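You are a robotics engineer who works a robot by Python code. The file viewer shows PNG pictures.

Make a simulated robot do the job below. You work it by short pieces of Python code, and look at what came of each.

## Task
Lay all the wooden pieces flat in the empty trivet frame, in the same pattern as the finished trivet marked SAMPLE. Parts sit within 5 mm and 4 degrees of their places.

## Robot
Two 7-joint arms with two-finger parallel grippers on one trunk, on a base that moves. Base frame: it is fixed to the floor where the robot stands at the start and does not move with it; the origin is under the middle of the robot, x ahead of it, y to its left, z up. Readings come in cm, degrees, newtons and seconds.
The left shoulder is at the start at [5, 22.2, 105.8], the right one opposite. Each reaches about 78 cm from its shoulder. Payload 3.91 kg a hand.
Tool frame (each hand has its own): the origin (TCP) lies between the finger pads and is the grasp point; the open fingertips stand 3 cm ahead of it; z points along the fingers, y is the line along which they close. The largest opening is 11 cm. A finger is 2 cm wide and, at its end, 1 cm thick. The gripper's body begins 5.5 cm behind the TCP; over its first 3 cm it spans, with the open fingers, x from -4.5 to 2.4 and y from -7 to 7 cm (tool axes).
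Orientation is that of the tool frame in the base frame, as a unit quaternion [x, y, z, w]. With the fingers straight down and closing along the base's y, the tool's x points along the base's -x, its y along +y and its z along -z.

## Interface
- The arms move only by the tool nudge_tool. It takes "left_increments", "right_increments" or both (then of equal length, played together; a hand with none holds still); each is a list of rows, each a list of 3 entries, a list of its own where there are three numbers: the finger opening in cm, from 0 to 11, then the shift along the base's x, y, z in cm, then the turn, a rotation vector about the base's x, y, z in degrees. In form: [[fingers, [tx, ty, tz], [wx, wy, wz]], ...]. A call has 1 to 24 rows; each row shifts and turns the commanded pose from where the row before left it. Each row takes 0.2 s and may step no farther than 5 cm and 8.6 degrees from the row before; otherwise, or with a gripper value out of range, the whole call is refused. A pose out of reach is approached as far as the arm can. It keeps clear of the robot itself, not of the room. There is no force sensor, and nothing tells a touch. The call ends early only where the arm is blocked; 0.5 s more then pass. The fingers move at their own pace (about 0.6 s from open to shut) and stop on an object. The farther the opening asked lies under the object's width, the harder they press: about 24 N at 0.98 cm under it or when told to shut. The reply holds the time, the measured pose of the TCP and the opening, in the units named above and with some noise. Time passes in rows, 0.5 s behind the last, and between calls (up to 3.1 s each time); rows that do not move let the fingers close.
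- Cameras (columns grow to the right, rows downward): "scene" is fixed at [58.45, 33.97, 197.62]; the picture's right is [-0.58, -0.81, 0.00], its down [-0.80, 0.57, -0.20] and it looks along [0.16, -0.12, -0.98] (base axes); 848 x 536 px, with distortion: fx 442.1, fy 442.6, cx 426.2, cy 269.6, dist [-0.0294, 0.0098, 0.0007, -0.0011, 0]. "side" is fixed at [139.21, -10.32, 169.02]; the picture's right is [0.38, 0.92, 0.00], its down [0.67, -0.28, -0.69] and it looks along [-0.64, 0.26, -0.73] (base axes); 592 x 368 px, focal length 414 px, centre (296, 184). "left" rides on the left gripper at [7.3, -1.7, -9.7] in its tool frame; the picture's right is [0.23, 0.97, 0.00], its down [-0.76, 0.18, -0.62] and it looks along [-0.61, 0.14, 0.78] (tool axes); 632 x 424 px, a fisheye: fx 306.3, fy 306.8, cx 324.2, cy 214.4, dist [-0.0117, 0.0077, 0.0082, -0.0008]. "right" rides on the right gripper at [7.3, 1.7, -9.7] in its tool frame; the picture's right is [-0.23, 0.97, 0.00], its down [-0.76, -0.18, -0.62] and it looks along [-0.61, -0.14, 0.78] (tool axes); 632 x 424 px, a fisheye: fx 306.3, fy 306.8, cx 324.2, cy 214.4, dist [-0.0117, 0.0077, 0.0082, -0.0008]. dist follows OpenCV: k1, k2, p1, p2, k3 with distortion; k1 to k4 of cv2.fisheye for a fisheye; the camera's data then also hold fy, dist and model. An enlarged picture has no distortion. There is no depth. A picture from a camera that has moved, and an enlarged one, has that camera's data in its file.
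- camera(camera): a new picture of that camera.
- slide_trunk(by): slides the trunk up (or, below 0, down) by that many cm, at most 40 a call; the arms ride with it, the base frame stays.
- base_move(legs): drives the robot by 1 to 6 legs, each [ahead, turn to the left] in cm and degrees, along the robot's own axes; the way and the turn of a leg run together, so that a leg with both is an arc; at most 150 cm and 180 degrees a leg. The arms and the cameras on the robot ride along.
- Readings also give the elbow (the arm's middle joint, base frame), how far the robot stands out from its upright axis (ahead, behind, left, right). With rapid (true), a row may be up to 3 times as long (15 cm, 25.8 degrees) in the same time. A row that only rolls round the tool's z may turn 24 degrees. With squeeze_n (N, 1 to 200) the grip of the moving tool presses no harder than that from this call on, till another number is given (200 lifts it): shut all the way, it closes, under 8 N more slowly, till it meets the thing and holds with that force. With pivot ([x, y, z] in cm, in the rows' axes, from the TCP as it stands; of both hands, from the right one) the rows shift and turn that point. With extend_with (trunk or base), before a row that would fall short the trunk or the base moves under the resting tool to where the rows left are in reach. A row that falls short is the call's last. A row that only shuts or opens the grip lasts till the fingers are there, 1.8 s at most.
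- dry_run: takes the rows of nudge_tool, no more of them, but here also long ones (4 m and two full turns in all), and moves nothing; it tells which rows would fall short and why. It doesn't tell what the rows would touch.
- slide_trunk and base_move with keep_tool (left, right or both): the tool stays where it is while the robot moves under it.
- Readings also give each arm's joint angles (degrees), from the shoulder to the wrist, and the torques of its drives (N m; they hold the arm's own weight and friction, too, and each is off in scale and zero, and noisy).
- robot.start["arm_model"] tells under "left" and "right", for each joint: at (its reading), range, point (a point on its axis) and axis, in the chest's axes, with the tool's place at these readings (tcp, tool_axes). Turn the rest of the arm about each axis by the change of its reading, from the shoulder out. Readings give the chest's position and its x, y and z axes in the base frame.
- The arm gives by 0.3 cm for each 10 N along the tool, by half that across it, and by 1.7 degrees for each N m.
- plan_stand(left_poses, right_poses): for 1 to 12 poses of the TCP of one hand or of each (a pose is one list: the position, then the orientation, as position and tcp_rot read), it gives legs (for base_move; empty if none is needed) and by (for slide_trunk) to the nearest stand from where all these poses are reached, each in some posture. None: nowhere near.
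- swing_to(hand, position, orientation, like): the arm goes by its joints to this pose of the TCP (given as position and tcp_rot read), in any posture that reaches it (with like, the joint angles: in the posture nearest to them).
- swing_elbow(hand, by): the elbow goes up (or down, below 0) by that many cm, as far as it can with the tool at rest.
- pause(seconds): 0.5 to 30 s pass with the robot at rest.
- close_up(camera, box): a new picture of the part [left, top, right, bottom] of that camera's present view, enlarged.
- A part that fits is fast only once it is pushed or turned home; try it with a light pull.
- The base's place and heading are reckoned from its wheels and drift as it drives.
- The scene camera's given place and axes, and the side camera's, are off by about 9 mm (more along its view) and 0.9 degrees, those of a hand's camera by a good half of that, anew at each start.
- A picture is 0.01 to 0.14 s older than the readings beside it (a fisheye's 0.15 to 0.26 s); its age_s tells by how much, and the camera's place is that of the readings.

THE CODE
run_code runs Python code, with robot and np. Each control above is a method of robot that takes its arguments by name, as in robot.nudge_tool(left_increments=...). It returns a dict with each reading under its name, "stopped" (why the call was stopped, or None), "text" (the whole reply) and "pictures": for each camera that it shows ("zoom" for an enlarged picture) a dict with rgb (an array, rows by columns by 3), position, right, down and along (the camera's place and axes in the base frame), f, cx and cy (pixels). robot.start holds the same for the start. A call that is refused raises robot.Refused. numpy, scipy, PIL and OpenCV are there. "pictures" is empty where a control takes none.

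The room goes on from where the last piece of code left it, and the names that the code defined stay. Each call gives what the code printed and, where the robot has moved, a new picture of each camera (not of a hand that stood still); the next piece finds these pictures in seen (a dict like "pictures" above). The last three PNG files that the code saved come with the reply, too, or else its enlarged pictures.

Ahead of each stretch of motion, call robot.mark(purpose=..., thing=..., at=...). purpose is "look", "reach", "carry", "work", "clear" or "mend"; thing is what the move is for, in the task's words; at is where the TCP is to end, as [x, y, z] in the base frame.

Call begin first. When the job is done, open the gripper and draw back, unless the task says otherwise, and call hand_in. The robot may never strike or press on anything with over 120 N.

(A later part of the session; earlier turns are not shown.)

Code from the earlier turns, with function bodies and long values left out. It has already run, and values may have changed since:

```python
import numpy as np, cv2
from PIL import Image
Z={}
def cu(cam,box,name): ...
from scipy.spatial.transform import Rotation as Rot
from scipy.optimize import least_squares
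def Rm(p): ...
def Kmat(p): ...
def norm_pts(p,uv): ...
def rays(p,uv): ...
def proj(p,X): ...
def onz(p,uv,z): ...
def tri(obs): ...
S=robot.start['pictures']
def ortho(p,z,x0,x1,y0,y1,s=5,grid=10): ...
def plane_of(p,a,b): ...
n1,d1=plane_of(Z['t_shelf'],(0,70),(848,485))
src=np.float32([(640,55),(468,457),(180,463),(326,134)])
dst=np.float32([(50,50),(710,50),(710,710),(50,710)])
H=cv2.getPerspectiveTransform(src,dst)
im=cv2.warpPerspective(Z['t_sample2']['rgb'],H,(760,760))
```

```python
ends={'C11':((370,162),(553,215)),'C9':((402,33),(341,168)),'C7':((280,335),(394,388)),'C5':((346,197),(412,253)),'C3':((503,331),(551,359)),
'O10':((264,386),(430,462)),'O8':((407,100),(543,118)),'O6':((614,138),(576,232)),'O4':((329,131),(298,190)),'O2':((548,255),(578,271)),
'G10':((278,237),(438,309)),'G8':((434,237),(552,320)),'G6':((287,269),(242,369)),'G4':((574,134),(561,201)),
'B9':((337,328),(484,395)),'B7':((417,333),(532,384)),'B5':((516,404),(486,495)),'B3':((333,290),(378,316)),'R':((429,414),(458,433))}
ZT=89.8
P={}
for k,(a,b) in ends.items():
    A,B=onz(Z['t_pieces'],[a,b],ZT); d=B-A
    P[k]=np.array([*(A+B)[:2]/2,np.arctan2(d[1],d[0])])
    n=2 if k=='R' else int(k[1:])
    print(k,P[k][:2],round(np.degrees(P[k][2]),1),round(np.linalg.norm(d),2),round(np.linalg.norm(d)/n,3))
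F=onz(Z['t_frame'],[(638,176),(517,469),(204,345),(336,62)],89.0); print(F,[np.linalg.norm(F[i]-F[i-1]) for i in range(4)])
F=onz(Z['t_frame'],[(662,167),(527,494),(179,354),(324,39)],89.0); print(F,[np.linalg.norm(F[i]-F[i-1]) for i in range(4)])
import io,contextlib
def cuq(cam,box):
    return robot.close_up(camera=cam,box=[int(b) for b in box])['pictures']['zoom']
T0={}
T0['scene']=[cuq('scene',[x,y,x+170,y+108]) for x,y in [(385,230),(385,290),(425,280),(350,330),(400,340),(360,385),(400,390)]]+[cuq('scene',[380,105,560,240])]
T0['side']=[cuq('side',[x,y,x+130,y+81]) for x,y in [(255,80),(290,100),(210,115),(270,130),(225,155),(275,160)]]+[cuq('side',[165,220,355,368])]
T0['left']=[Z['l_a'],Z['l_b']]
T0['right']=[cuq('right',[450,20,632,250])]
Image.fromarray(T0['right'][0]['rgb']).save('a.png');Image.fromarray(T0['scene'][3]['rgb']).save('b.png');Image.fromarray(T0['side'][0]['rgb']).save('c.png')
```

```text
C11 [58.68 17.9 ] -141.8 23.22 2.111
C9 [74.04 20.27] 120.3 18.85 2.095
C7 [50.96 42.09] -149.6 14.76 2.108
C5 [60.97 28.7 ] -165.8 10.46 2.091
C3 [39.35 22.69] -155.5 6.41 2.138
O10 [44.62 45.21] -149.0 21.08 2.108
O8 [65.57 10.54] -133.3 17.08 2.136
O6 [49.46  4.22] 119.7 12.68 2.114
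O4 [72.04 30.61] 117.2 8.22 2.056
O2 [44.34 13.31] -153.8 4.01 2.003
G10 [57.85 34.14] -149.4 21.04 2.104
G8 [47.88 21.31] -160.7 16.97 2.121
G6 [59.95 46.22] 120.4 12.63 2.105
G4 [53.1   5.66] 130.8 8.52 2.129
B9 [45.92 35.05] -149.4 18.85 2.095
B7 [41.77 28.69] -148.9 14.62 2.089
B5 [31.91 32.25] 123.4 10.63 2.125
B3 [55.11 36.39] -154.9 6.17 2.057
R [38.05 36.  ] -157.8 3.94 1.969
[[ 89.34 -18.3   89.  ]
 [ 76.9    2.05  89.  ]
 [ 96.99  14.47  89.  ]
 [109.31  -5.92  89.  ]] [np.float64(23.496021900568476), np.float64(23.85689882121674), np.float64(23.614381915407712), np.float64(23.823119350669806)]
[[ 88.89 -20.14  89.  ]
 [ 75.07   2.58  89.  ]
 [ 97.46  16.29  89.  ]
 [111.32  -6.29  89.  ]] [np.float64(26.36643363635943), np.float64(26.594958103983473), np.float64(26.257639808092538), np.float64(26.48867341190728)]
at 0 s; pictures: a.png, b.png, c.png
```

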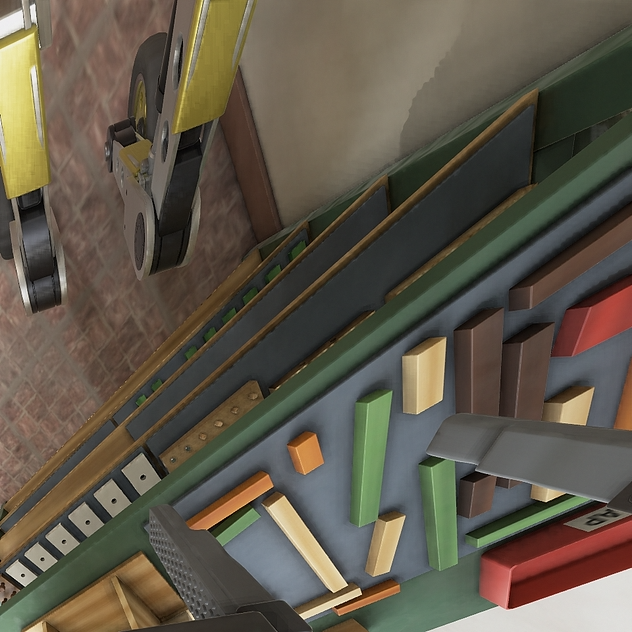

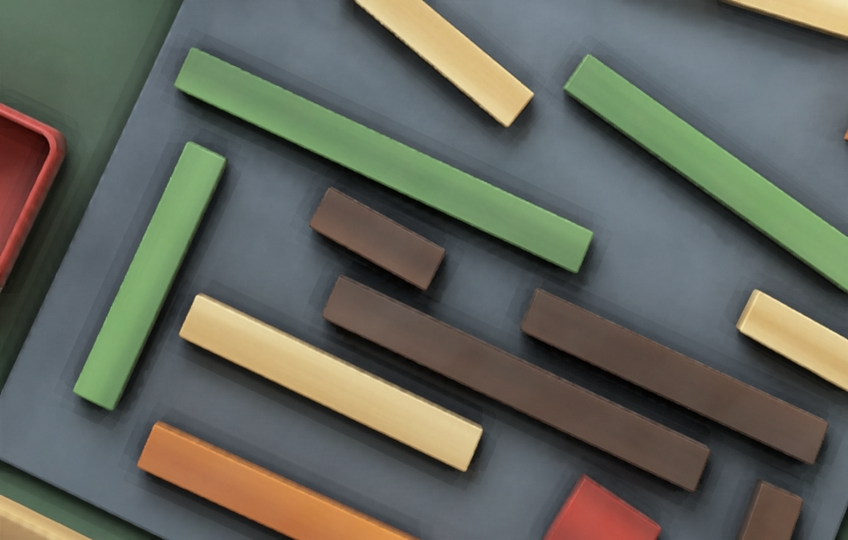

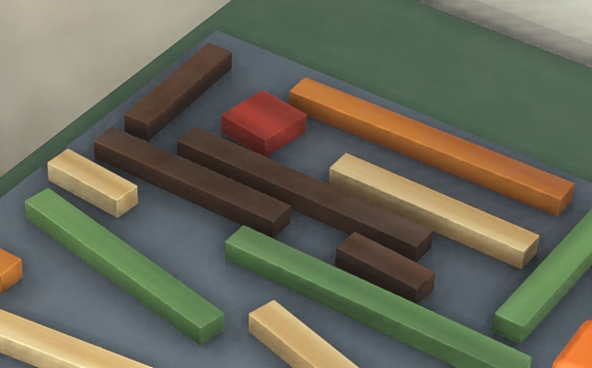

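```python
from scipy.ndimage import map_coordinates, gaussian_filter
NU={k:(2 if k=='R' else int(k[1:])) for k in P}
def corr(p,c):
    # c: dx,dy,dz (base), rotvec (base, rad)
    q=dict(p); Rr=Rot.from_rotvec(c[3:6]).as_matrix()
    q['position']=np.array(p['position'])+c[:3]
    for k in ('right','down','along'): q[k]=Rr@np.array(p[k])
    return q
def box_corners(x,y,a,L,W,z0,z1):
    c,s=np.cos(a),np.sin(a); out=[]
    for z in (z1,z0):
        for i,j in ((1,1),(-1,1),(-1,-1),(1,-1)):
            out.append([x+c*i*L/2-s*j*W/2,y+s*i*L/2+c*j*W/2,z])
    return np.array(out)
def box_edges(C,cam,crease=True):
    # visible edges as index pairs
    vis=[]
    ctr=C.mean(0)
    for i in range(4):
        j=(i+1)%4; m=(C[i]+C[j])/2; n=m-ctr; n[2]=0; n/=np.linalg.norm(n)
        d=cam-m; vis.append(n@d/np.linalg.norm(d))
    E=[]
    for i in range(4):
        j=(i+1)%4
        if vis[i]<0.0: E.append((i,j))
        elif vis[i]>0.12:
            if crease: E.append((i,j))
            E.append((i+4,j+4))
        if vis[i]*vis[j]<0 and max(vis[i],vis[j])>0.25: E.append((j,j+4))
    return E
def hits_box(o,X,b,pad=0.05):
    x,y,a,L,W,z0,z1=b; c,s=np.cos(a),np.sin(a); R=np.array([[c,s,0],[-s,c,0],[0,0,1]]); t=np.array([x,y,(z0+z1)/2]); h=np.array([L/2+pad,W/2+pad,(z1-z0)/2+pad])
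    O=R@(o-t); D=(X-t)@R.T-O
    with np.errstate(all='ignore'):
        t1=(-h-O)/D; t2=(h-O)/D
    lo=np.minimum(t1,t2).max(1); hi=np.maximum(t1,t2).min(1)
    return (lo<hi)&(lo<0.999)&(hi>0)
def prep(p,sig=0.9):
    if 'sm' not in p:
        p['sm']=gaussian_filter(p['rgb'].astype(np.float32),(sig,sig,0))
    return p['sm']
def edge_search(p,uv,nrm,r,thr=3.0):
    im=prep(p); s=np.arange(-r-1,r+1.01,0.5); tg=np.c_[-nrm[:,1],nrm[:,0]]
    prof=0
    for o in (-2,0,2):
        pts=uv[:,None,:]+nrm[:,None,:]*s[None,:,None]+o*tg[:,None,:]
        prof=prof+np.stack([map_coordinates(im[...,c],[pts[...,1],pts[...,0]],order=1,mode='nearest') for c in range(3)],-1)/3
    g=np.linalg.norm(prof[:,2:]-prof[:,:-2],axis=2); ss=s[1:-1]
    i=np.argmax(g*np.exp(-0.5*(ss/(r*1.0))**2),1); N=np.arange(len(uv))
    for _ in range(3):
        i=np.clip(i,1,len(ss)-2); i=i+(g[N,i+1]>g[N,i])*1-((g[N,i-1]>g[N,i])&(g[N,i+1]<=g[N,i]))*1
    ok=(i>0)&(i<len(ss)-1); i=np.clip(i,1,len(ss)-2)
    a,b,c=g[N,i-1],g[N,i],g[N,i+1]; off=ss[i]+0.5*0.5*(a-c)/np.minimum(a-2*b+c,-1e-6)
    H,W=im.shape[:2]
    ok&=(b>thr)&(b>=a)&(b>=c)&(uv[:,0]>r+2)&(uv[:,0]<W-r-3)&(uv[:,1]>r+2)&(uv[:,1]<H-r-3)
    return uv+nrm*off[:,None],ok,b
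# manual start for camera offsets (scene held)
man={'left':[(Z['l_a'],a,b) for a,b in [((465,443),(430,243)),((432,446),(439,230)),((565,240),(499,338)),((521,247),(507,324)),((313,283),(552,248)),((350,273),(544,262)),((104,398),(566,132))]]+[(Z['l_b'],a,b) for a,b in [((276,553),(268,378)),((309,549),(260,395)),((231,384),(438,399)),((296,375),(420,428))]],
'right':[(T0['right'][0],a,b) for a,b in [((373,521),(430,243)),((361,527),(439,230)),((441,400),(499,338)),((417,414),(507,324)),((305,473),(552,248)),((566,356),(438,399)),((456,567),(274,243))]],
'side':[(T0['side'][0],a,b) for a,b in [((263,91),(448,452)),((306,117),(420,428)),((267,138),(438,399)),((221,112),(467,419)),((574,186),(260,395)),((225,317),(430,243))]]+[(Z['s_pieces'],(255,317),(395,29)),(Z['s_pieces'],(271,324),(409,36)),(Z['s_pieces'],(134,230),(543,126))]}
CC={k:np.zeros(6) for k in ('scene','side','left','right')}
def f(x):
    r=[]; c={k:x[6*i:6*i+6] for i,k in enumerate(CC)}; zt=x[24]
    for k,l in man.items():
        for p,a,b in l:
            X=onz(corr(Z['t_pieces'],c['scene']),[b],zt); q=corr(p,c[k])
            r+=list((proj(q,X)[0]-a)/q['f']*np.linalg.norm(X[0]-q['position'])/0.15)
    for k in c:
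        s=(0.6,0.55) if k in('scene','side') else (0.3,0.3)
        r+=list(c[k][:3]/s[0])+list(np.degrees(c[k][3:])/s[1])
    return np.array(r)
o=least_squares(f,np.r_[np.zeros(24),89.8],loss='soft_l1')
for i,k in enumerate(CC): CC[k]=o.x[6*i:6*i+6]; print(k,CC[k][:3],np.degrees(CC[k][3:]))
print(o.x[24]); print(o.fun)
```

```text
scene [0.15 0.21 2.07] [ 1.   -0.    0.05]
side [-3.15  0.6  -0.53] [-0.22 -0.28 -0.62]
left [ 0.03 -0.11 -0.02] [ 0.17 -0.02 -0.38]
right [ 0.08 -0.05 -0.02] [0.93 1.17 0.18]
88.70487610910801
[  0.16   0.13   0.89  -0.11  -0.42   0.4    1.11   0.11  -0.83  -1.86  -0.35  -0.45  -0.36  -0.59   4.96   0.21  -0.36  -0.35   0.26   0.36  -2.17
   1.33   5.27  -0.73  -2.26   0.69  -1.06   1.51  -0.05  -0.58  -1.03  -0.39   4.02   1.18  -0.01  -3.84   1.07  -0.86  -1.03   0.06  -1.27   1.4
   0.8    1.7    0.2   -0.21  -2.23  -0.02   8.3    8.52 -13.83  -3.56   2.33  -9.27   0.25   0.36   3.44   1.81  -0.     0.09  -5.24   1.    -0.88
  -0.4   -0.5   -1.12   0.1   -0.37  -0.08   0.55  -0.07  -1.27   0.28  -0.18  -0.07   3.09   3.9    0.62]
at 0 s; pictures: none, as the robot has not moved
```

```python
man['side']=man['side'][:6]+[(Z['s_pieces'],(271,324),(395,29)),(Z['s_pieces'],(255,317),(409,36)),(Z['s_pieces'],(134,230),(544,110))]
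man['right']=[(T0['right'][0],a,b) for a,b in [((374,521),(430,243)),((361,527),(439,230)),((441,400),(499,338)),((415,414),(507,324)),((305,473),(552,248)),((456,567),(274,243))]]
o=least_squares(f,np.r_[np.zeros(24),89.8],loss='soft_l1')
for i,k in enumerate(CC): CC[k]=o.x[6*i:6*i+6]; print(k,CC[k][:3],np.degrees(CC[k][3:]))
ZT=o.x[24]; print(ZT); print(o.fun)
for k,(a,b) in ends.items():
    A,B=onz(corr(Z['t_pieces'],CC['scene']),[a,b],ZT); d=B-A
    P[k]=np.array([*(A+B)[:2]/2,np.arctan2(d[1],d[0])])
def overlay(p,boxes,scale=1,col=(0,255,255)):
    im=cv2.resize(p['rgb'],None,fx=scale,fy=scale,interpolation=cv2.INTER_CUBIC).copy()
    for b in boxes:
        C=box_corners(*b)
        if np.min((C-p['position'])@p['along'])<1: continue
        for i,j in box_edges(C,p['position']):
            uv=(proj(p,np.linspace(C[i],C[j],6))+0.5)*scale-0.5
            if np.abs(uv).max()<5000: cv2.polylines(im,[(uv*16).astype(np.int32)],False,col,1,cv2.LINE_AA,4)
    return im
def pbox(k,pose,w=2.1,g=0.0,zt=None,h=1.9):
    zt=ZT if zt is None else zt
    return (*pose,NU[k]*w-g,(2 if k=='R' else 1)*w-g,zt-h,zt)
bx=[pbox(k,P[k]) for k in P]
Image.fromarray(overlay(corr(Z['l_a'],CC['left']),bx)).save('a.png')
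Image.fromarray(overlay(corr(T0['right'][0],CC['right']),bx,1.5)).save('b.png')
Image.fromarray(overlay(corr(Z['s_pieces'],CC['side']),bx,1.7)).save('c.png')
```

```text
scene [0.3  0.11 2.5 ] [ 1.14 -0.02  0.37]
side [-1.21 -0.09 -0.  ] [-0.25 -0.06 -0.58]
left [ 0.08 -0.21 -0.22] [ 0.09 -0.01 -0.13]
right [-0.01  0.2   0.03] [0.08 0.55 0.56]
88.20328124905728
[ 0.12  0.09  0.87 -0.15 -0.66  0.44  0.92  0.16 -0.87 -1.79 -0.43 -0.38 -0.06 -0.57  5.18  0.16 -0.15 -0.41  0.03  0.32 -2.41  1.26  2.61 -0.31
 -3.8   0.94 -0.06  2.02  2.95 -0.08 -2.56 -0.36 -0.02 -2.4   1.65 -0.42 -0.53  0.24 -0.51  1.56  1.67  2.12 -0.1  -1.06 -0.69 -0.79 -0.69  1.04
  0.51 -0.77 -0.14 -0.57  0.5   0.19  4.17  2.07 -0.04  0.67 -2.02 -0.15 -0.   -0.46 -0.11 -1.05  0.28 -0.69 -0.73  0.3  -0.03 -0.44 -0.05  0.66
  0.1   0.28  1.83  1.86]
at 0 s; pictures: a.png, b.png, c.png
```

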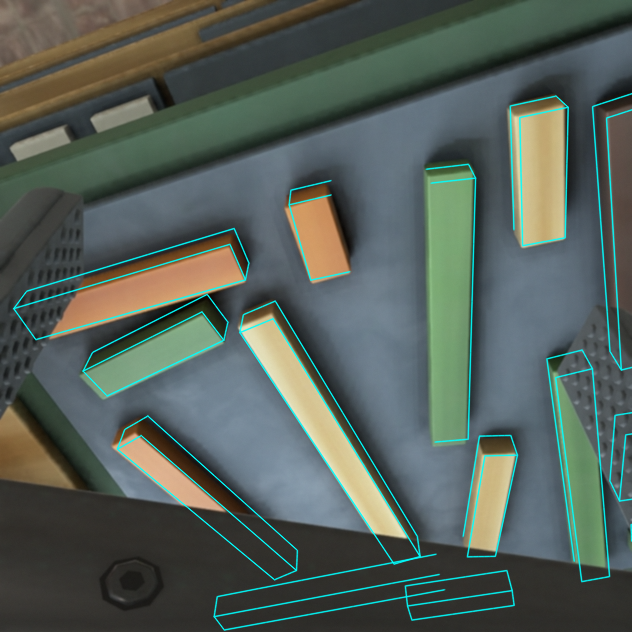

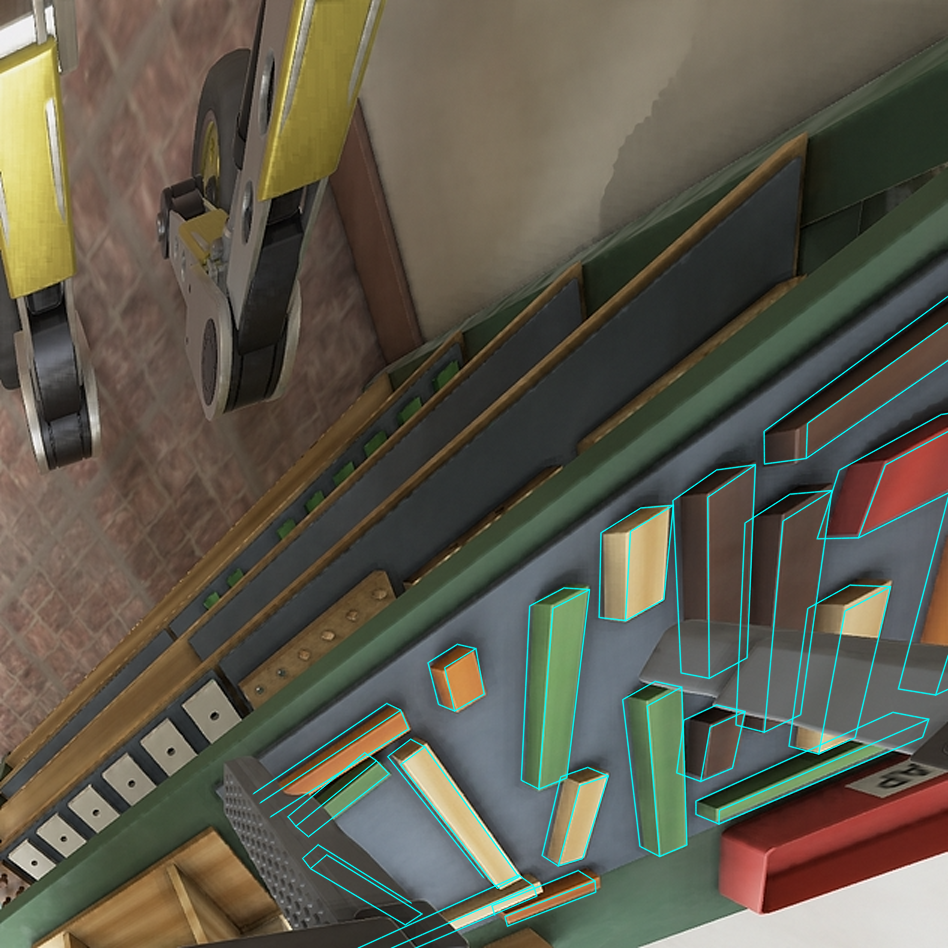

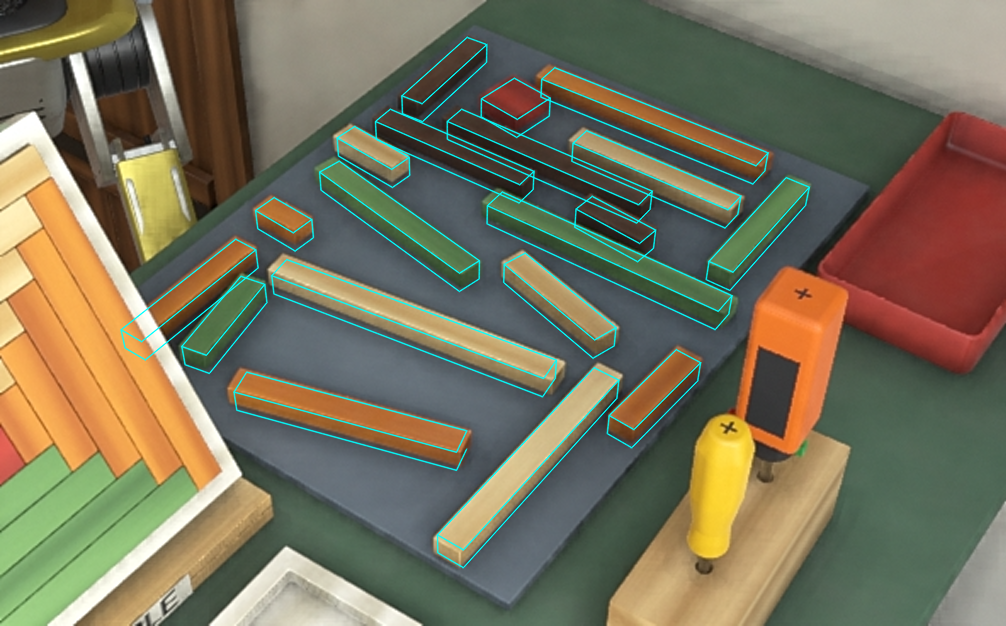

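```python
names=list(P)
def frame_corners(fr):
    x,y,a,si,so,zt,zf,zb=fr
    return np.r_[box_corners(x,y,a,so,so,zb,zt),box_corners(x,y,a,si,si,zf,zt)]
def frame_edges(C,cam):
    E=list(box_edges(C[:8],cam)); ctr=C[8:].mean(0)
    for i in range(4):
        j=(i+1)%4; m=(C[8+i]+C[8+j])/2; n=ctr-m; n[2]=0; n/=np.linalg.norm(n); d=cam-m; v=n@d/np.linalg.norm(d)
        if v<0 or v>0.1: E.append((8+i,8+j))
        if v>0.2: E.append((12+i,12+j))
    return E
def collect(p,C,E,others,rcm,step=0.7,thr=3.0,mask=None,rmin=2.0):
    out=[]
    for i,j in E:
        L=np.linalg.norm(C[i]-C[j]); n=max(3,int(L/step)); m=min(0.3/L,0.25); t=np.linspace(m,1-m,n)
        X=C[i]+t[:,None]*(C[j]-C[i]); dep=(X-p['position'])@p['along']
        if dep.min()<2: continue
        ok=np.ones(n,bool)
        for b in others: ok&=~hits_box(p['position'],X,b,0.12)
        if mask is not None: ok&=mask(X)
        uv=proj(p,X); d=proj(p,X+0.01*(C[j]-C[i])/L)-uv; d/=np.linalg.norm(d,axis=1)[:,None]; nr=np.c_[-d[:,1],d[:,0]]
        H,W=p['rgb'].shape[:2]; ok&=(uv[:,0]>0)&(uv[:,0]<W)&(uv[:,1]>0)&(uv[:,1]<H)
        if ok.sum()<1: continue
        r=max(rmin,rcm*p['f']/dep[ok].mean())
        q,o2,g=edge_search(p,uv[ok],nr[ok],r,thr)
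        if o2.sum(): out.append((i,j,q[o2],t[ok][o2],g[o2]))
    return out
def line_res(o,d,A,B):
    e=B-A; n=np.cross(d,e); n/=np.linalg.norm(n,axis=1)[:,None]
    return np.einsum('ij,ij->i',n,A-o)
Fi=onz(corr(Z['t_frame'],CC['scene']),[(638,176),(517,469),(204,345),(336,62)],ZT-0.7); d=Fi[2]-Fi[1]+Fi[3]-Fi[0]
FR=np.array([*Fi.mean(0)[:2],np.arctan2(d[1],d[0]),24.4,27.2,ZT-0.7,ZT-1.9,ZT-2.5])
DIM=np.array([2.17,0.02,1.9,ZT])
def pack(): return np.r_[np.concatenate([CC[k] for k in CC]),DIM,FR,np.concatenate([P[k] for k in names])]
def unpack(x):
    return {k:x[6*i:6*i+6] for i,k in enumerate(CC)},x[24:28],x[28:36],{k:x[36+3*i:39+3*i] for i,k in enumerate(names)}
def pb(k,pose,D): return pbox(k,pose,D[0],D[1],D[3],D[2])
def fit0(rcm,fs):
    global CC,DIM,FR,P
    obs=[]
    for cam,l in T0.items():
        for ip,p in enumerate(l):
            prep(p); q=corr(p,CC[cam]); bx={k:pb(k,P[k],DIM) for k in names}
            isf=cam in('scene','side') and ip==len(l)-1
            for k in ([] if isf else names):
                C=box_corners(*bx[k])
                for i,j,uv,t,g in collect(q,C,box_edges(C,q['position']),[b for kk,b in bx.items() if kk!=k],rcm,1.0):
                    obs.append((cam,k,i,j,rays(p,uv)))
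            if isf:
                C=frame_corners(FR)
                for i,j,uv,t,g in collect(q,C,frame_edges(C,q['position']),[],rcm*1.3,0.5): obs.append((cam,'F',i,j,rays(p,uv)))
    cams=list(CC); keys=names+['F']
    ci=np.concatenate([[cams.index(o[0])]*len(o[4]) for o in obs]); ia=np.concatenate([[keys.index(o[1])*8+o[2]]*len(o[4]) for o in obs]); ib=np.concatenate([[keys.index(o[1])*8+o[3]]*len(o[4]) for o in obs]); D=np.concatenate([o[4] for o in obs])
    pos=np.array([T0[c][0]['position'] for c in cams])
    def f(x):
        c,dm,fr,pp=unpack(x); V=np.concatenate([box_corners(*pb(k,pp[k],dm)) for k in names]+[frame_corners(fr)])
        cc=x[:24].reshape(4,6); Rr=Rot.from_rotvec(cc[:,3:]).as_matrix()
        r=line_res((pos+cc[:,:3])[ci],np.einsum('nij,nj->ni',Rr[ci],D),V[ia],V[ib])/fs
        r=np.sign(r)*np.sqrt(np.log1p(r**2))*0.5
        pr=[]
        for k in c:
            s=(0.7,0.55) if k in('scene','side') else (0.3,0.3)
            pr+=list(c[k][:3]/s[0])+list(np.degrees(c[k][3:])/s[1])
        return np.r_[r,pr]
    o=least_squares(f,pack(),x_scale='jac',max_nfev=25)
    CC,DIM,FR,P=unpack(o.x)
    r=np.sqrt(np.expm1((o.fun[:len(ci)]*2)**2))*fs
    print(len(ci),[round(np.median(r[ci==i]),3) for i in range(4)],np.round(DIM,3).tolist(),np.round(FR,3).tolist())
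for rcm,fs in [(0.5,0.15),(0.35,0.1),(0.25,0.05),(0.18,0.03),(0.15,0.03)]: fit0(rcm,fs)
for k in CC: print(k,CC[k][:3],np.degrees(CC[k][3:]))
def draw_edges(p,C,E,im,scale,col=(255,0,255)):
    for i,j in E:
        X=np.linspace(C[i],C[j],12); X=X[(X-p['position'])@p['along']>1]
        if len(X)<2: continue
        uv=(proj(p,X)+0.5)*scale-0.5
        if np.abs(uv).max()<20000: cv2.polylines(im,[(uv*16).astype(np.int32)],False,col,1,cv2.LINE_AA,4)
    return im
bx=[pb(k,P[k],DIM) for k in P]; C=frame_corners(FR)
Image.fromarray(overlay(corr(Z['l_a'],CC['left']),bx)).save('a.png')
q=corr(Z['t_frame'],CC['scene']);Image.fromarray(draw_edges(q,C,frame_edges(C,q['position']),overlay(q,bx,1.3),1.3)).save('b.png')
q=corr(Z['s_frame'],CC['side']);Image.fromarray(draw_edges(q,C,frame_edges(C,q['position']),overlay(q,bx,1.8),1.8)).save('c.png')
```

```text
6296 [np.float64(0.023), np.float64(0.018), np.float64(0.029), np.float64(0.026)] [2.188, 0.049, 1.458, 88.528] [95.197, -0.145, 0.561, 24.336, 27.228, 88.515, 87.168, 88.358]
6623 [np.float64(0.019), np.float64(0.016), np.float64(0.02), np.float64(0.02)] [2.187, 0.05, 1.448, 88.551] [95.201, -0.15, 0.561, 24.404, 27.24, 88.568, 87.43, 88.508]
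6542 [np.float64(0.017), np.float64(0.012), np.float64(0.016), np.float64(0.018)] [2.18, 0.047, 1.44, 88.698] [95.113, -0.195, 0.561, 24.431, 27.218, 88.768, 87.649, 88.803]
6498 [np.float64(0.015), np.float64(0.011), np.float64(0.015), np.float64(0.016)] [2.175, 0.046, 1.432, 88.814] [95.001, -0.196, 0.561, 24.384, 27.157, 88.899, 87.802, 88.953]
6451 [np.float64(0.014), np.float64(0.011), np.float64(0.016), np.float64(0.016)] [2.175, 0.046, 1.433, 88.803] [95.02, -0.198, 0.561, 24.394, 27.169, 88.888, 87.796, 88.948]
scene [-1.28  1.1   1.18] [ 0.32 -0.99  0.79]
side [-1.92 -0.06 -1.18] [-0.04  0.06 -0.48]
left [ 0.58 -0.44 -0.29] [ 0.25 -0.5  -0.14]
right [0.02 0.25 0.3 ] [0.03 0.1  0.01]
at 0 s; pictures: a.png, b.png, c.png
```

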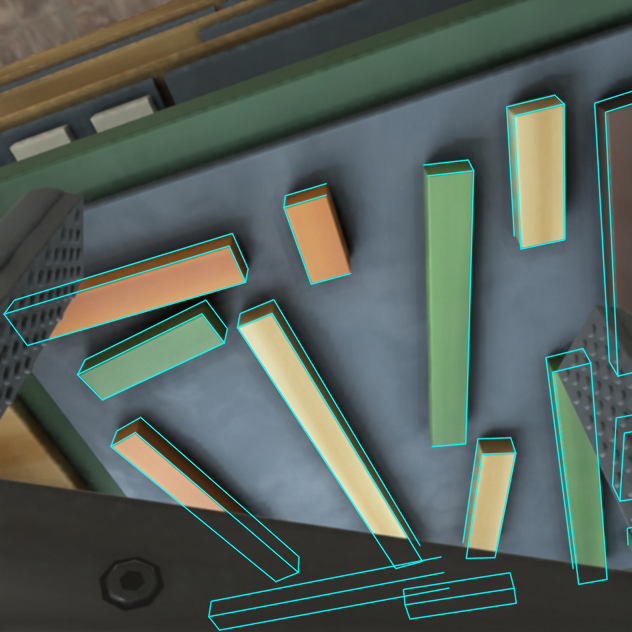

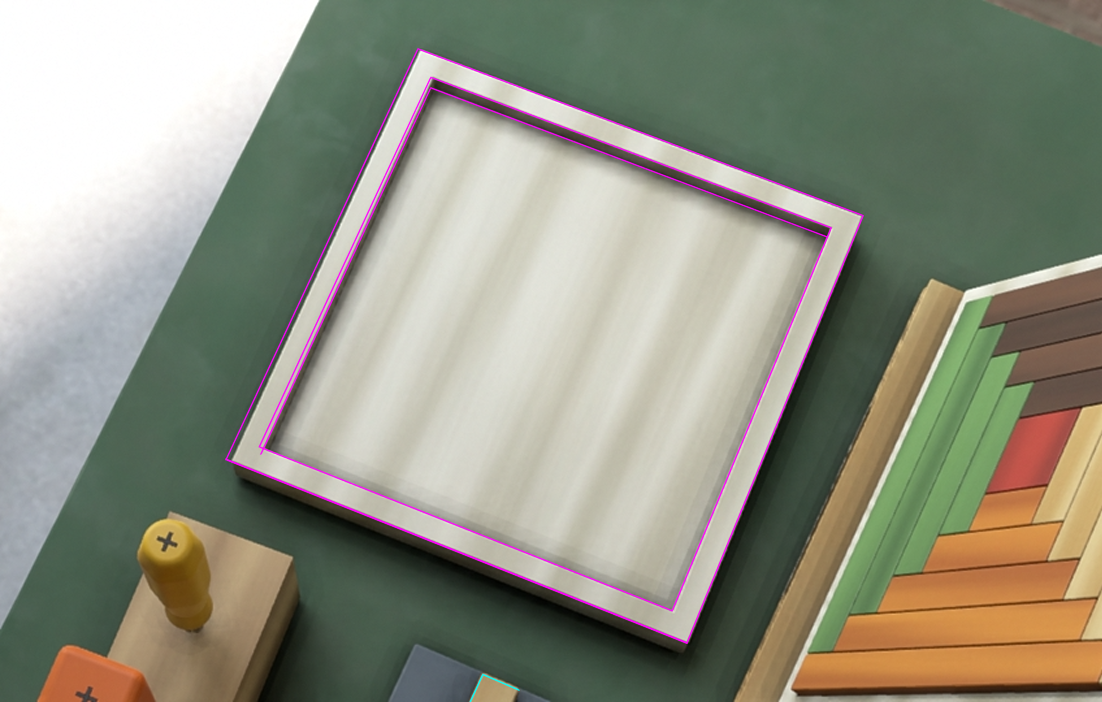

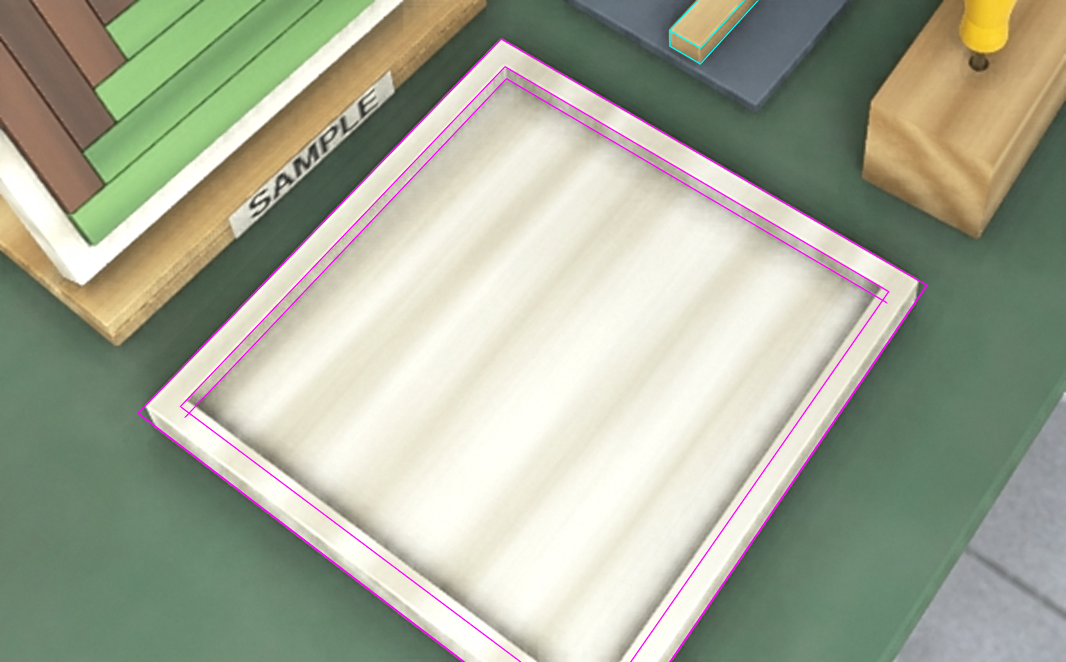

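```python
def tt(a,b,pa='t_frame',pb_='s_frame'): return tri([(corr(Z[pa],CC['scene']),a),(corr(Z[pb_],CC['side']),b)])
Q=[]
for a,b in [((662,167),(81,228)),((527,494),(279,22)),((179,354),(510,156)),((638,176),(104,222)),((517,469),(281,37)),((204,345),(490,159))]:
    X,e=tt(a,b); Q.append(X); print(X,e)
Q=np.array(Q); zt=Q[:,2].mean()
Fi=onz(corr(Z['t_frame'],CC['scene']),[(638,176),(517,469),(204,345),(336,62)],zt); d=Fi[2]-Fi[1]+Fi[3]-Fi[0]
FR=np.array([*Fi.mean(0)[:2],np.arctan2(d[1],d[0]),24.4,27.2,zt,zt-1.1,zt-1.7])
for rcm,fs in [(0.2,0.05),(0.18,0.03),(0.15,0.03),(0.12,0.02)]: fit0(rcm,fs)
for k in CC: print(k,CC[k][:3],np.degrees(CC[k][3:]))
bx=[pb(k,P[k],DIM) for k in P]; C=frame_corners(FR)
q=corr(Z['t_frame'],CC['scene']);Image.fromarray(draw_edges(q,C,frame_edges(C,q['position']),overlay(q,bx,1.3),1.3)).save('b.png')
q=corr(Z['s_frame'],CC['side']);Image.fromarray(draw_edges(q,C,frame_edges(C,q['position']),overlay(q,bx,1.8),1.8)).save('c.png')
```

```text
[ 90.72 -18.64  88.88] [0.12 0.12]
[76.36  4.13 88.81] [0.03 0.03]
[98.98 18.25 88.93] [0.01 0.01]
[ 91.09 -16.69  89.11] [0.1 0.1]
[78.24  3.66 88.86] [0.06 0.06]
[98.54 16.43 88.94] [0.02 0.02]
6410 [np.float64(0.011), np.float64(0.011), np.float64(0.015), np.float64(0.017)] [2.186, 0.049, 1.445, 88.594] [94.797, 0.022, 0.562, 24.191, 26.936, 88.522, 87.399, 86.447]
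6495 [np.float64(0.009), np.float64(0.011), np.float64(0.015), np.float64(0.016)] [2.181, 0.047, 1.438, 88.705] [94.635, 0.043, 0.562, 24.129, 26.848, 88.631, 87.494, 86.567]
6476 [np.float64(0.009), np.float64(0.01), np.float64(0.015), np.float64(0.016)] [2.181, 0.047, 1.438, 88.698] [94.647, 0.042, 0.562, 24.134, 26.853, 88.627, 87.494, 86.564]
6482 [np.float64(0.008), np.float64(0.01), np.float64(0.014), np.float64(0.016)] [2.174, 0.045, 1.431, 88.835] [94.467, 0.04, 0.562, 24.062, 26.761, 88.77, 87.628, 86.703]
scene [0.01 0.13 1.1 ] [ 0.86 -0.24  0.77]
side [-2.13  0.16 -1.21] [-0.06  0.05 -0.42]
left [ 0.48 -0.4  -0.29] [ 0.28 -0.45 -0.06]
right [-0.08  0.35  0.32] [0.   0.11 0.07]
at 0 s; pictures: b.png, c.png
```

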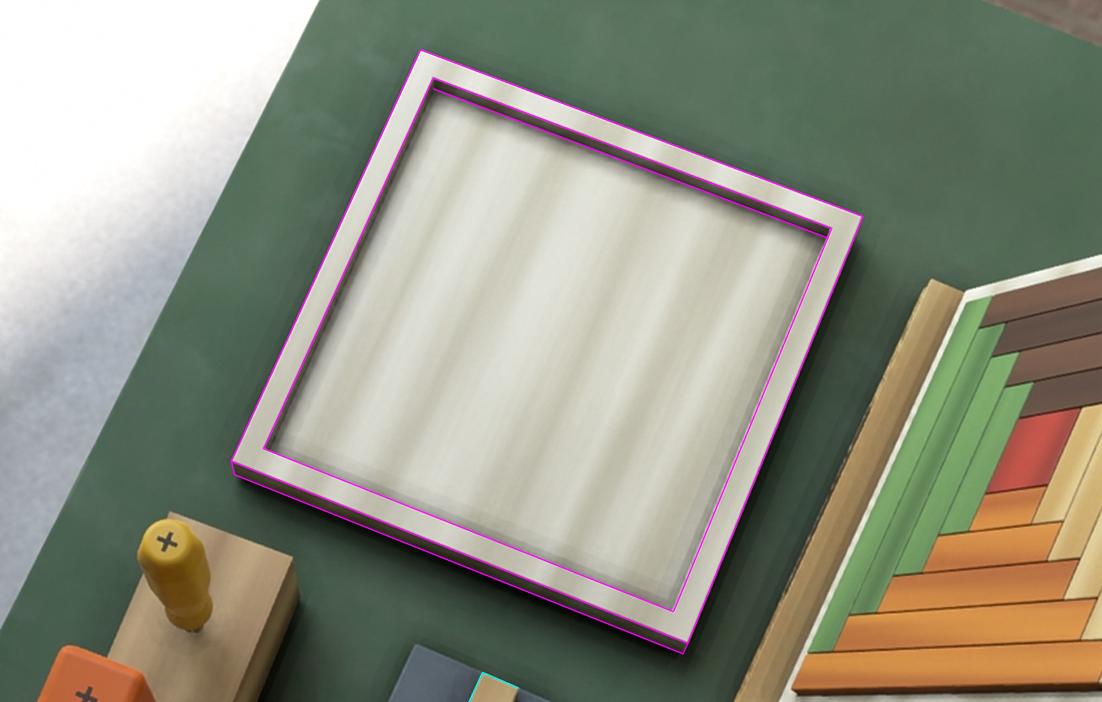

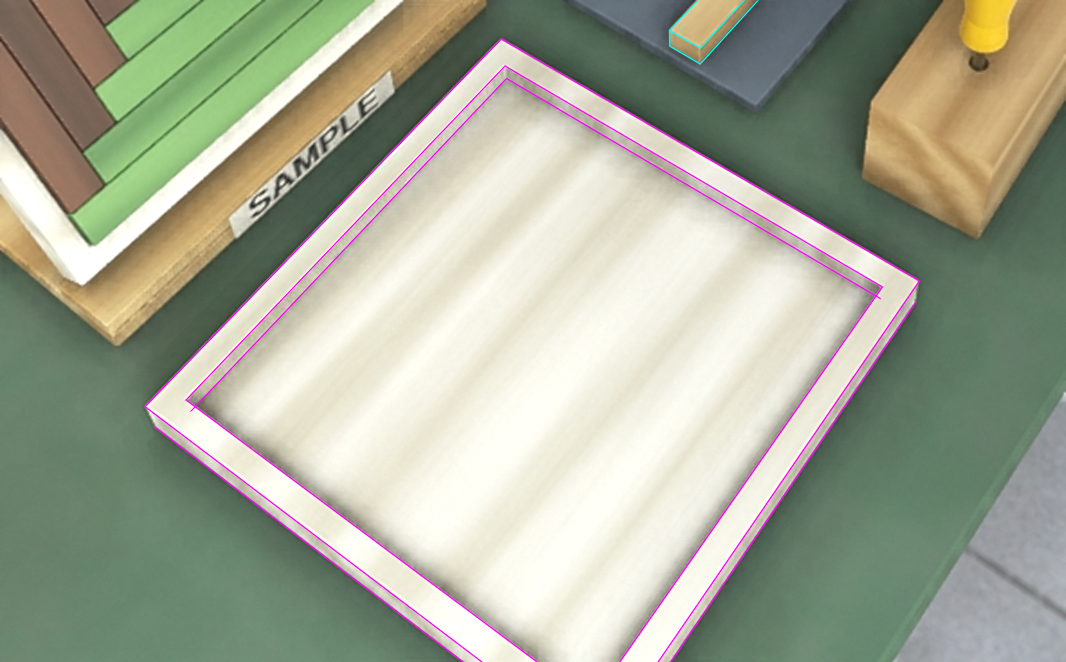

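```python
cs=lambda n: corr(Z[n],CC['scene']); cd=lambda n: corr(Z[n],CC['side'])
zT=86.8
c1=onz(cs('t_sample2'),[(723,32),(528,538)],zT); c2=onz(cs('t_far'),[(164,185),(790,430)],zT); c3=onz(corr(Z['l_b'],CC['left']),[(0,212),(620,2)],zT)
c4=onz(cs('t_pieces'),[(722,0),(600,300)],zT)
print(c1,c2,c3,c4)
d=c4[1]-c1[0]; TH=np.arctan2(d[1],d[0])-np.pi/2; print('theta',np.degrees(TH), np.degrees(np.arctan2(*(c2[0]-c2[1])[[1,0]])))
eu=np.array([np.cos(TH),np.sin(TH),0]); ev=np.array([-np.sin(TH),np.cos(TH),0]); U0=c1[0]@eu
def uv_(X): X=np.array(X,float).reshape(-1,3); return np.c_[X@eu-U0,X@ev,X[:,2]]
def xy_(u,v,z=0): return (u+U0)*eu+v*ev+np.array([0,0,z])
print('U0',U0,'corners',uv_(np.r_[c1,c2,c3,c4]))
print('frame',uv_([*FR[:2],FR[5]]),np.degrees(FR[2]-TH))
for k in names: print(k,uv_([*P[k][:2],0])[0,:2],round((np.degrees(P[k][2]-TH)+90)%180-90,1))
for a,b in [((635,42),(139,143)),((485,405),(343,18)),((222,405),(443,195)),((352,117),(286,332))]:
    X,e=tt(a,b,'t_sample','s_sample'); print('sample',uv_(X),e)
print('stand',uv_(onz(cs('t_sample'),[(411,503),(191,406),(329,109)],zT+1.2)))
for a,b in [((128,417),(428,251))]:
    X,e=tt(a,b,'t_frame','s_pieces'); print('yellow',uv_(X),e)
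X,e=tt((231,38),(472,173),'t_pieces','s_pieces'); print('orange',uv_(X),e)
n1,d1=plane_of(cs('t_shelf'),(0,70),(848,485))
for uv in [(330,0),(592,68),(215,0),(592,96)]:
    q=cd('s_shelf'); r=rays(q,[uv])[0]; o=q['position']; t=(d1-n1@o)/(n1@r); print('shelf',uv_(o+t*r))
print('wall foot',uv_(onz(cd('s_far'),[(245,175),(585,366)],0)), uv_(onz(corr(T0['right'][0],CC['right']),[(225,110),(258,235)],0)))
print('table left end',uv_(onz(cd('s_shelf'),[(0,305),(90,345)],zT)))
q=corr(T0['right'][0],CC['right'])
print('rack foot',uv_(onz(q,[(257,249),(0,512)],0)),uv_(onz(q,[(257,249),(0,512)],10)),uv_(onz(q,[(257,249),(0,512)],20)))
print('robot',uv_([0,0,0]))
```

```text
[[ 73.74 -47.28  86.8 ]
 [ 54.12 -14.51  86.8 ]] [[127.74 -15.16  86.8 ]
 [ 73.79 -47.24  86.8 ]] [[34.66 18.02 86.8 ]
 [19.87 43.48 86.8 ]] [[ 59.69 -23.72  86.8 ]
 [ 38.43  13.19  86.8 ]]
theta 30.2810613739072 30.736544331024678
U0 39.83606249152919 corners [[  0.   -78.01  86.8 ]
 [ -0.42 -39.82  86.8 ]
 [ 62.83 -77.5   86.8 ]
 [  0.06 -78.    86.8 ]
 [ -0.82  -1.92  86.8 ]
 [ -0.75  27.53  86.8 ]
 [ -0.25 -50.58  86.8 ]
 [  0.    -7.99  86.8 ]]
frame [[ 41.76 -47.6   88.77]] 1.923191764794752
C11 [ 21.41 -13.04] 7.7
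C9 [ 36.11 -18.85] -89.5
C7 [26.61 12.17] 0.5
C5 [28.78 -4.8 ] -14.7
C3 [6.44 0.81] -3.8
O10 [22.56 18.19] 1.7
O8 [ 23.62 -23.16] 16.5
O6 [  6.27 -20.74] -89.5
O4 [39.52 -8.62] 87.8
O2 [ 6.24 -9.96] -0.5
G10 [28.76  1.55] 0.5
G8 [13.33 -4.74] -10.6
G6 [36.69 11.28] -89.4
G4 [ 10.22 -21.18] -79.1
B9 [18.54  8.43] 0.5
B7 [11.73  4.94] 0.7
B5 [ 4.73 12.97] -87.4
B3 [27.38  5.11] -3.4
R [11.92 13.4 ] -7.9
sample [[  8.42 -59.18 112.77]] [0.22 0.22]
sample [[  8.82 -32.28 112.66]] [0.11 0.11]
sample [[ 22.23 -32.52  89.4 ]] [0.04 0.04]
sample [[ 21.95 -59.11  89.75]] [0.05 0.05]
stand [[  5.67 -31.84  88.  ]
 [ 24.33 -31.86  88.  ]
 [ 23.89 -59.89  88.  ]]
yellow [[ 51.47 -23.77 105.81]] [0.03 0.03]
orange [[ 50.86 -15.18 108.72]] [0.03 0.03]
shelf [[ 57.12  14.22 133.15]]
shelf [[ 72.77  14.39 132.9 ]]
shelf [[ 49.88  14.58 131.25]]
shelf [[ 73.5   14.75 131.21]]
wall foot [[ 55.37  38.73   0.  ]
 [129.64  38.83   0.  ]] [[-26.99  38.15  -0.  ]
 [ -1.1   37.44   0.  ]]
table left end [[31.61 35.62 86.8 ]
 [42.54 34.75 86.8 ]]
rack foot [[  1.45  36.35   0.  ]
 [  2.68 -81.41   0.  ]] [[ -0.36  31.23  10.  ]
 [  0.77 -76.98  10.  ]] [[ -2.18  26.12  20.  ]
 [ -1.15 -72.55  20.  ]]
robot [[-39.84   0.     0.  ]]
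at 0 s; pictures: none, as the robot has not moved
```

```python
Rdown=Rot.from_quat([0,1,0,0])
def Rz(deg): return Rot.from_euler('z',deg,degrees=True)
def pose(u,v,z,yaw): return [*xy_(u,v,z).round(2).tolist(),*(Rz(np.degrees(TH)+yaw)*Rdown).as_quat().round(4).tolist()]
for nm,ps in [('centre',[pose(42,-47.6,92,0)]),('far',[pose(53,-47.6,92,-90),pose(42,-59,92,0),pose(31,-47,92,-90)]),('all',[pose(53,-47.6,92,-90),pose(42,-59,92,0),pose(22,18,92,0),pose(36,11,92,90)])]:
    for hand in ('left_poses','right_poses'):
        try:
            r=robot.plan_stand(**{hand:ps}); print(nm,hand,r['text'])
        except Exception as e: print(nm,hand,'ERR',e)
print(robot.start['text'])
```

```text
centre left_poses legs: [[0.0, -45.0], [31.82, 0.0], [0.0, -15.0]]
by: 0.0
centre right_poses legs: [[0.0, 25.0], [124.15, 0.0], [0.0, -25.0]]
by: 0.0
far left_poses legs: None
by: None
far right_poses legs: [[0.0, 25.0], [124.15, 0.0], [0.0, -25.0]]
by: 0.0
all left_poses legs: None
by: None
all right_poses legs: [[0.0, 25.0], [124.15, 0.0], [0.0, -85.0]]
by: 0.0
clock: 0.0
left_position: [37.93, 13.84, 108.58]
left_tcp_rot: [0.0, 1.0, 0.0, 0.0]
left_width: 11.0
left_joint angles: [108.9, 35.6, -71.1, 101.0, 112.9, -115.2, 73.3]
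left_joint torques: [10.87, -1.11, 4.82, -0.98, 0.08, -0.2, -0.01]
left_elbow: [28.9, 38.03, 114.59]
right_position: [37.2, -15.85, 113.39]
right_tcp_rot: [-0.001, 1.0, 0.001, 0.0]
right_width: 11.01
right_joint angles: [122.0, 37.6, -79.7, 95.8, -59.0, 115.2, -112.3]
right_joint torques: [10.01, -1.44, 5.19, -1.94, -0.04, 0.02, -0.02]
right_elbow: [25.7, -38.84, 119.14]
trunk travel left (down, up): [-30.0, 18.2]
robot x, y, heading: [0.17, 0.08, -0.0]
stands out: [42.4, 29.3, 44.8, 45.5]
chest position: [-0.01, 0.03, 105.82]
chest axes: [[1.0, 0.0, 0.0], [0.0, 1.0, 0.0], [0.0, 0.0, 1.0]]
at 0 s; pictures: scene, side
```

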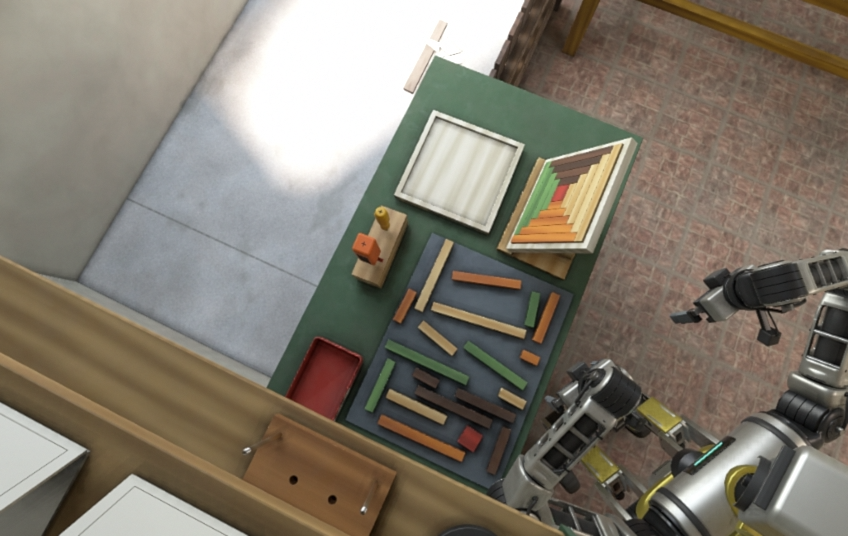

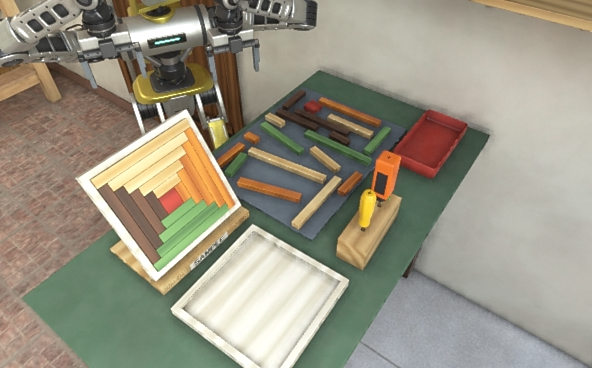

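```python
cu('left',[0,0,632,212],'l_legs')
cu('side',[100,0,260,160],'s_hip')
cu('scene',[560,340,848,536],'t_legs')
```

```text
l_legs (632, 632, 3) {'position': array([ 30.63,  12.21, 118.37]), 'right': array([-0.23,  0.97,  0.  ]), 'down': array([0.76, 0.18, 0.62]), 'along': array([ 0.61,  0.14, -0.78]), 'f': 147.3, 'cx': 315.8, 'cy': 315.8, 'age_s': 0.2}
s_hip (368, 592, 3) {'position': array([139.21, -10.32, 169.02]), 'right': array([0.38, 0.92, 0.  ]), 'down': array([ 0.67, -0.28, -0.69]), 'along': array([-0.64,  0.26, -0.73]), 'f': 951.6, 'cx': 562.8, 'cy': 423.2, 'age_s': 0.041}
t_legs (540, 848, 3) {'position': array([ 58.45,  33.97, 197.62]), 'right': array([-0.58, -0.81,  0.  ]), 'down': array([-0.8 ,  0.57, -0.2 ]), 'along': array([ 0.16, -0.12, -0.98]), 'f': 1184.1, 'cx': -324.1, 'cy': -189.0, 'age_s': 0.043}
at 0 s; pictures: l_legs.png, s_hip.png, t_legs.png
```

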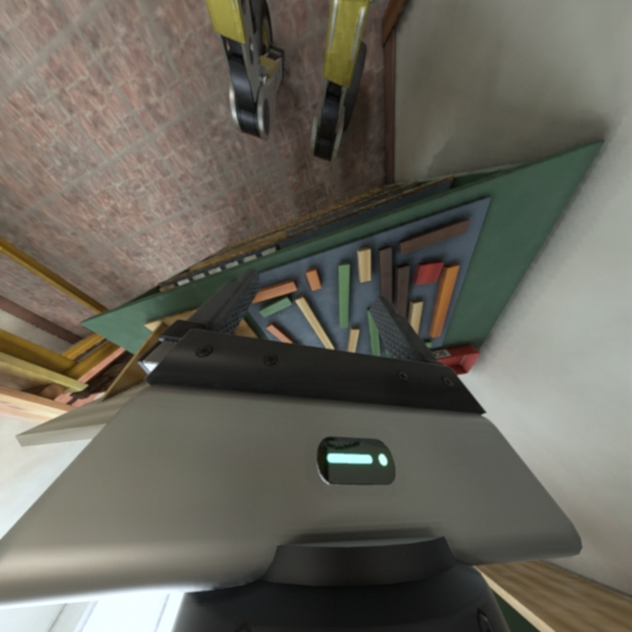

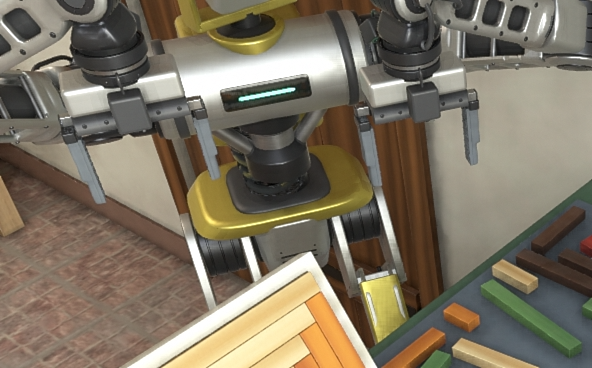

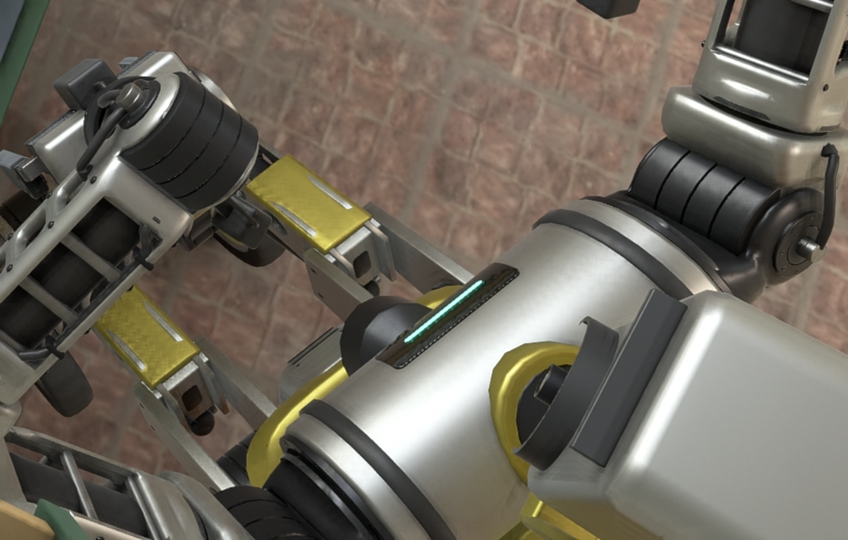

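```python
AM=robot.start['arm_model']['left']; AX=np.array(AM['axis']); AX/=np.linalg.norm(AX,axis=1)[:,None]; PT=np.array(AM['point']); Q0=np.array(AM['at']); LIM=np.array(AM['range'])
TA0=np.array(AM['tool_axes']).T; TC0=np.array(AM['tcp'])
def fk(q):
    R=np.eye(3); t=np.zeros(3); pts=[]; axs=[]
    for i in range(7):
        pts.append(R@PT[i]+t); axs.append(R@AX[i])
        Ri=Rot.from_rotvec(AX[i]*np.radians(q[i]-Q0[i])).as_matrix()
        t=R@(PT[i]-Ri@PT[i])+t; R=R@Ri
    return R@TC0+t,R@TA0,np.array(pts),np.array(axs)
for j4 in (2,10,20,30,40,60,120,135,144):
    q=Q0.copy(); q[3]=j4; p,R,pts,_=fk(q); print(j4,np.linalg.norm(pts[5]-pts[1]).round(2))
# slots: centre (i,j) in units, along 'v' or 'u'
slot={'C11':(0.5,5.5,'v'),'O10':(6,10.5,'u'),'G10':(10.5,5,'v'),'B9':(5.5,0.5,'u'),'C9':(1.5,5.5,'v'),'O8':(6,9.5,'u'),'G8':(9.5,5,'v'),'B7':(5.5,1.5,'u'),
'C7':(2.5,5.5,'v'),'O6':(6,8.5,'u'),'G6':(8.5,5,'v'),'B5':(5.5,2.5,'u'),'C5':(3.5,5.5,'v'),'O4':(6,7.5,'u'),'G4':(7.5,5,'v'),'B3':(5.5,3.5,'u'),'C3':(4.5,5.5,'v'),'O2':(6,6.5,'u'),'R':(6,5,'u')}
def slot_xy(k,fr,w):
    i,j,_=slot[k]; a=fr[2]; return fr[:2]+(i-5.5)*w*np.array([np.cos(a),np.sin(a)])+(j-5.5)*w*np.array([-np.sin(a),np.cos(a)])
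for Sv in (-28,-32,-36):
    Sh=np.array([-3.5,Sv,124.0]); print('shoulder',Sh)
    print(' '.join('%s:%.0f/%.1f'%(k,np.linalg.norm(uv_([*P[k][:2],88.2+22])[0]-Sh),np.linalg.norm(uv_([*slot_xy(k,FR,2.19),89.2+22])[0]-Sh)) for k in slot))
```

```text
2 58.62
10 58.69
20 58.37
30 57.6
40 56.4
60 52.72
120 32.76
135 26.12
144 21.92
shoulder [ -3.5 -28.  124. ]
C11:32/41.7 O10:55/48.5 G10:46/61.2 B9:45/56.4 C9:43/43.5 O8:31/49.0 G8:32/59.2 B7:39/55.2 C7:52/45.3 O6:18/49.6 G6:58/57.2 B5:44/54.0 C5:42/47.2 O4:49/50.3 G4:21/55.3 B3:47/52.9 C3:33/49.1 O2:25/51.1 R:46/52.4
shoulder [ -3.5 -32.  124. ]
C11:34/40.0 O10:58/48.0 G10:49/59.9 B9:48/54.3 C9:44/41.8 O8:32/48.3 G8:35/57.9 B7:42/53.2 C7:55/43.7 O6:20/48.7 G6:61/55.9 B5:48/52.2 C5:44/45.6 O4:51/49.2 G4:22/53.9 B3:50/51.2 C3:37/47.6 O2:28/49.8 R:50/50.9
shoulder [ -3.5 -36.  124. ]
C11:37/38.5 O10:62/47.7 G10:51/59.0 B9:51/52.5 C9:45/40.5 O8:33/47.9 G8:38/56.9 B7:46/51.5 C7:58/42.4 O6:23/48.1 G6:64/54.9 B5:52/50.6 C5:47/44.4 O4:53/48.5 G4:24/52.8 B3:53/49.8 C3:41/46.4 O2:31/48.9 R:54/49.8
at 0 s; pictures: none, as the robot has not moved
```

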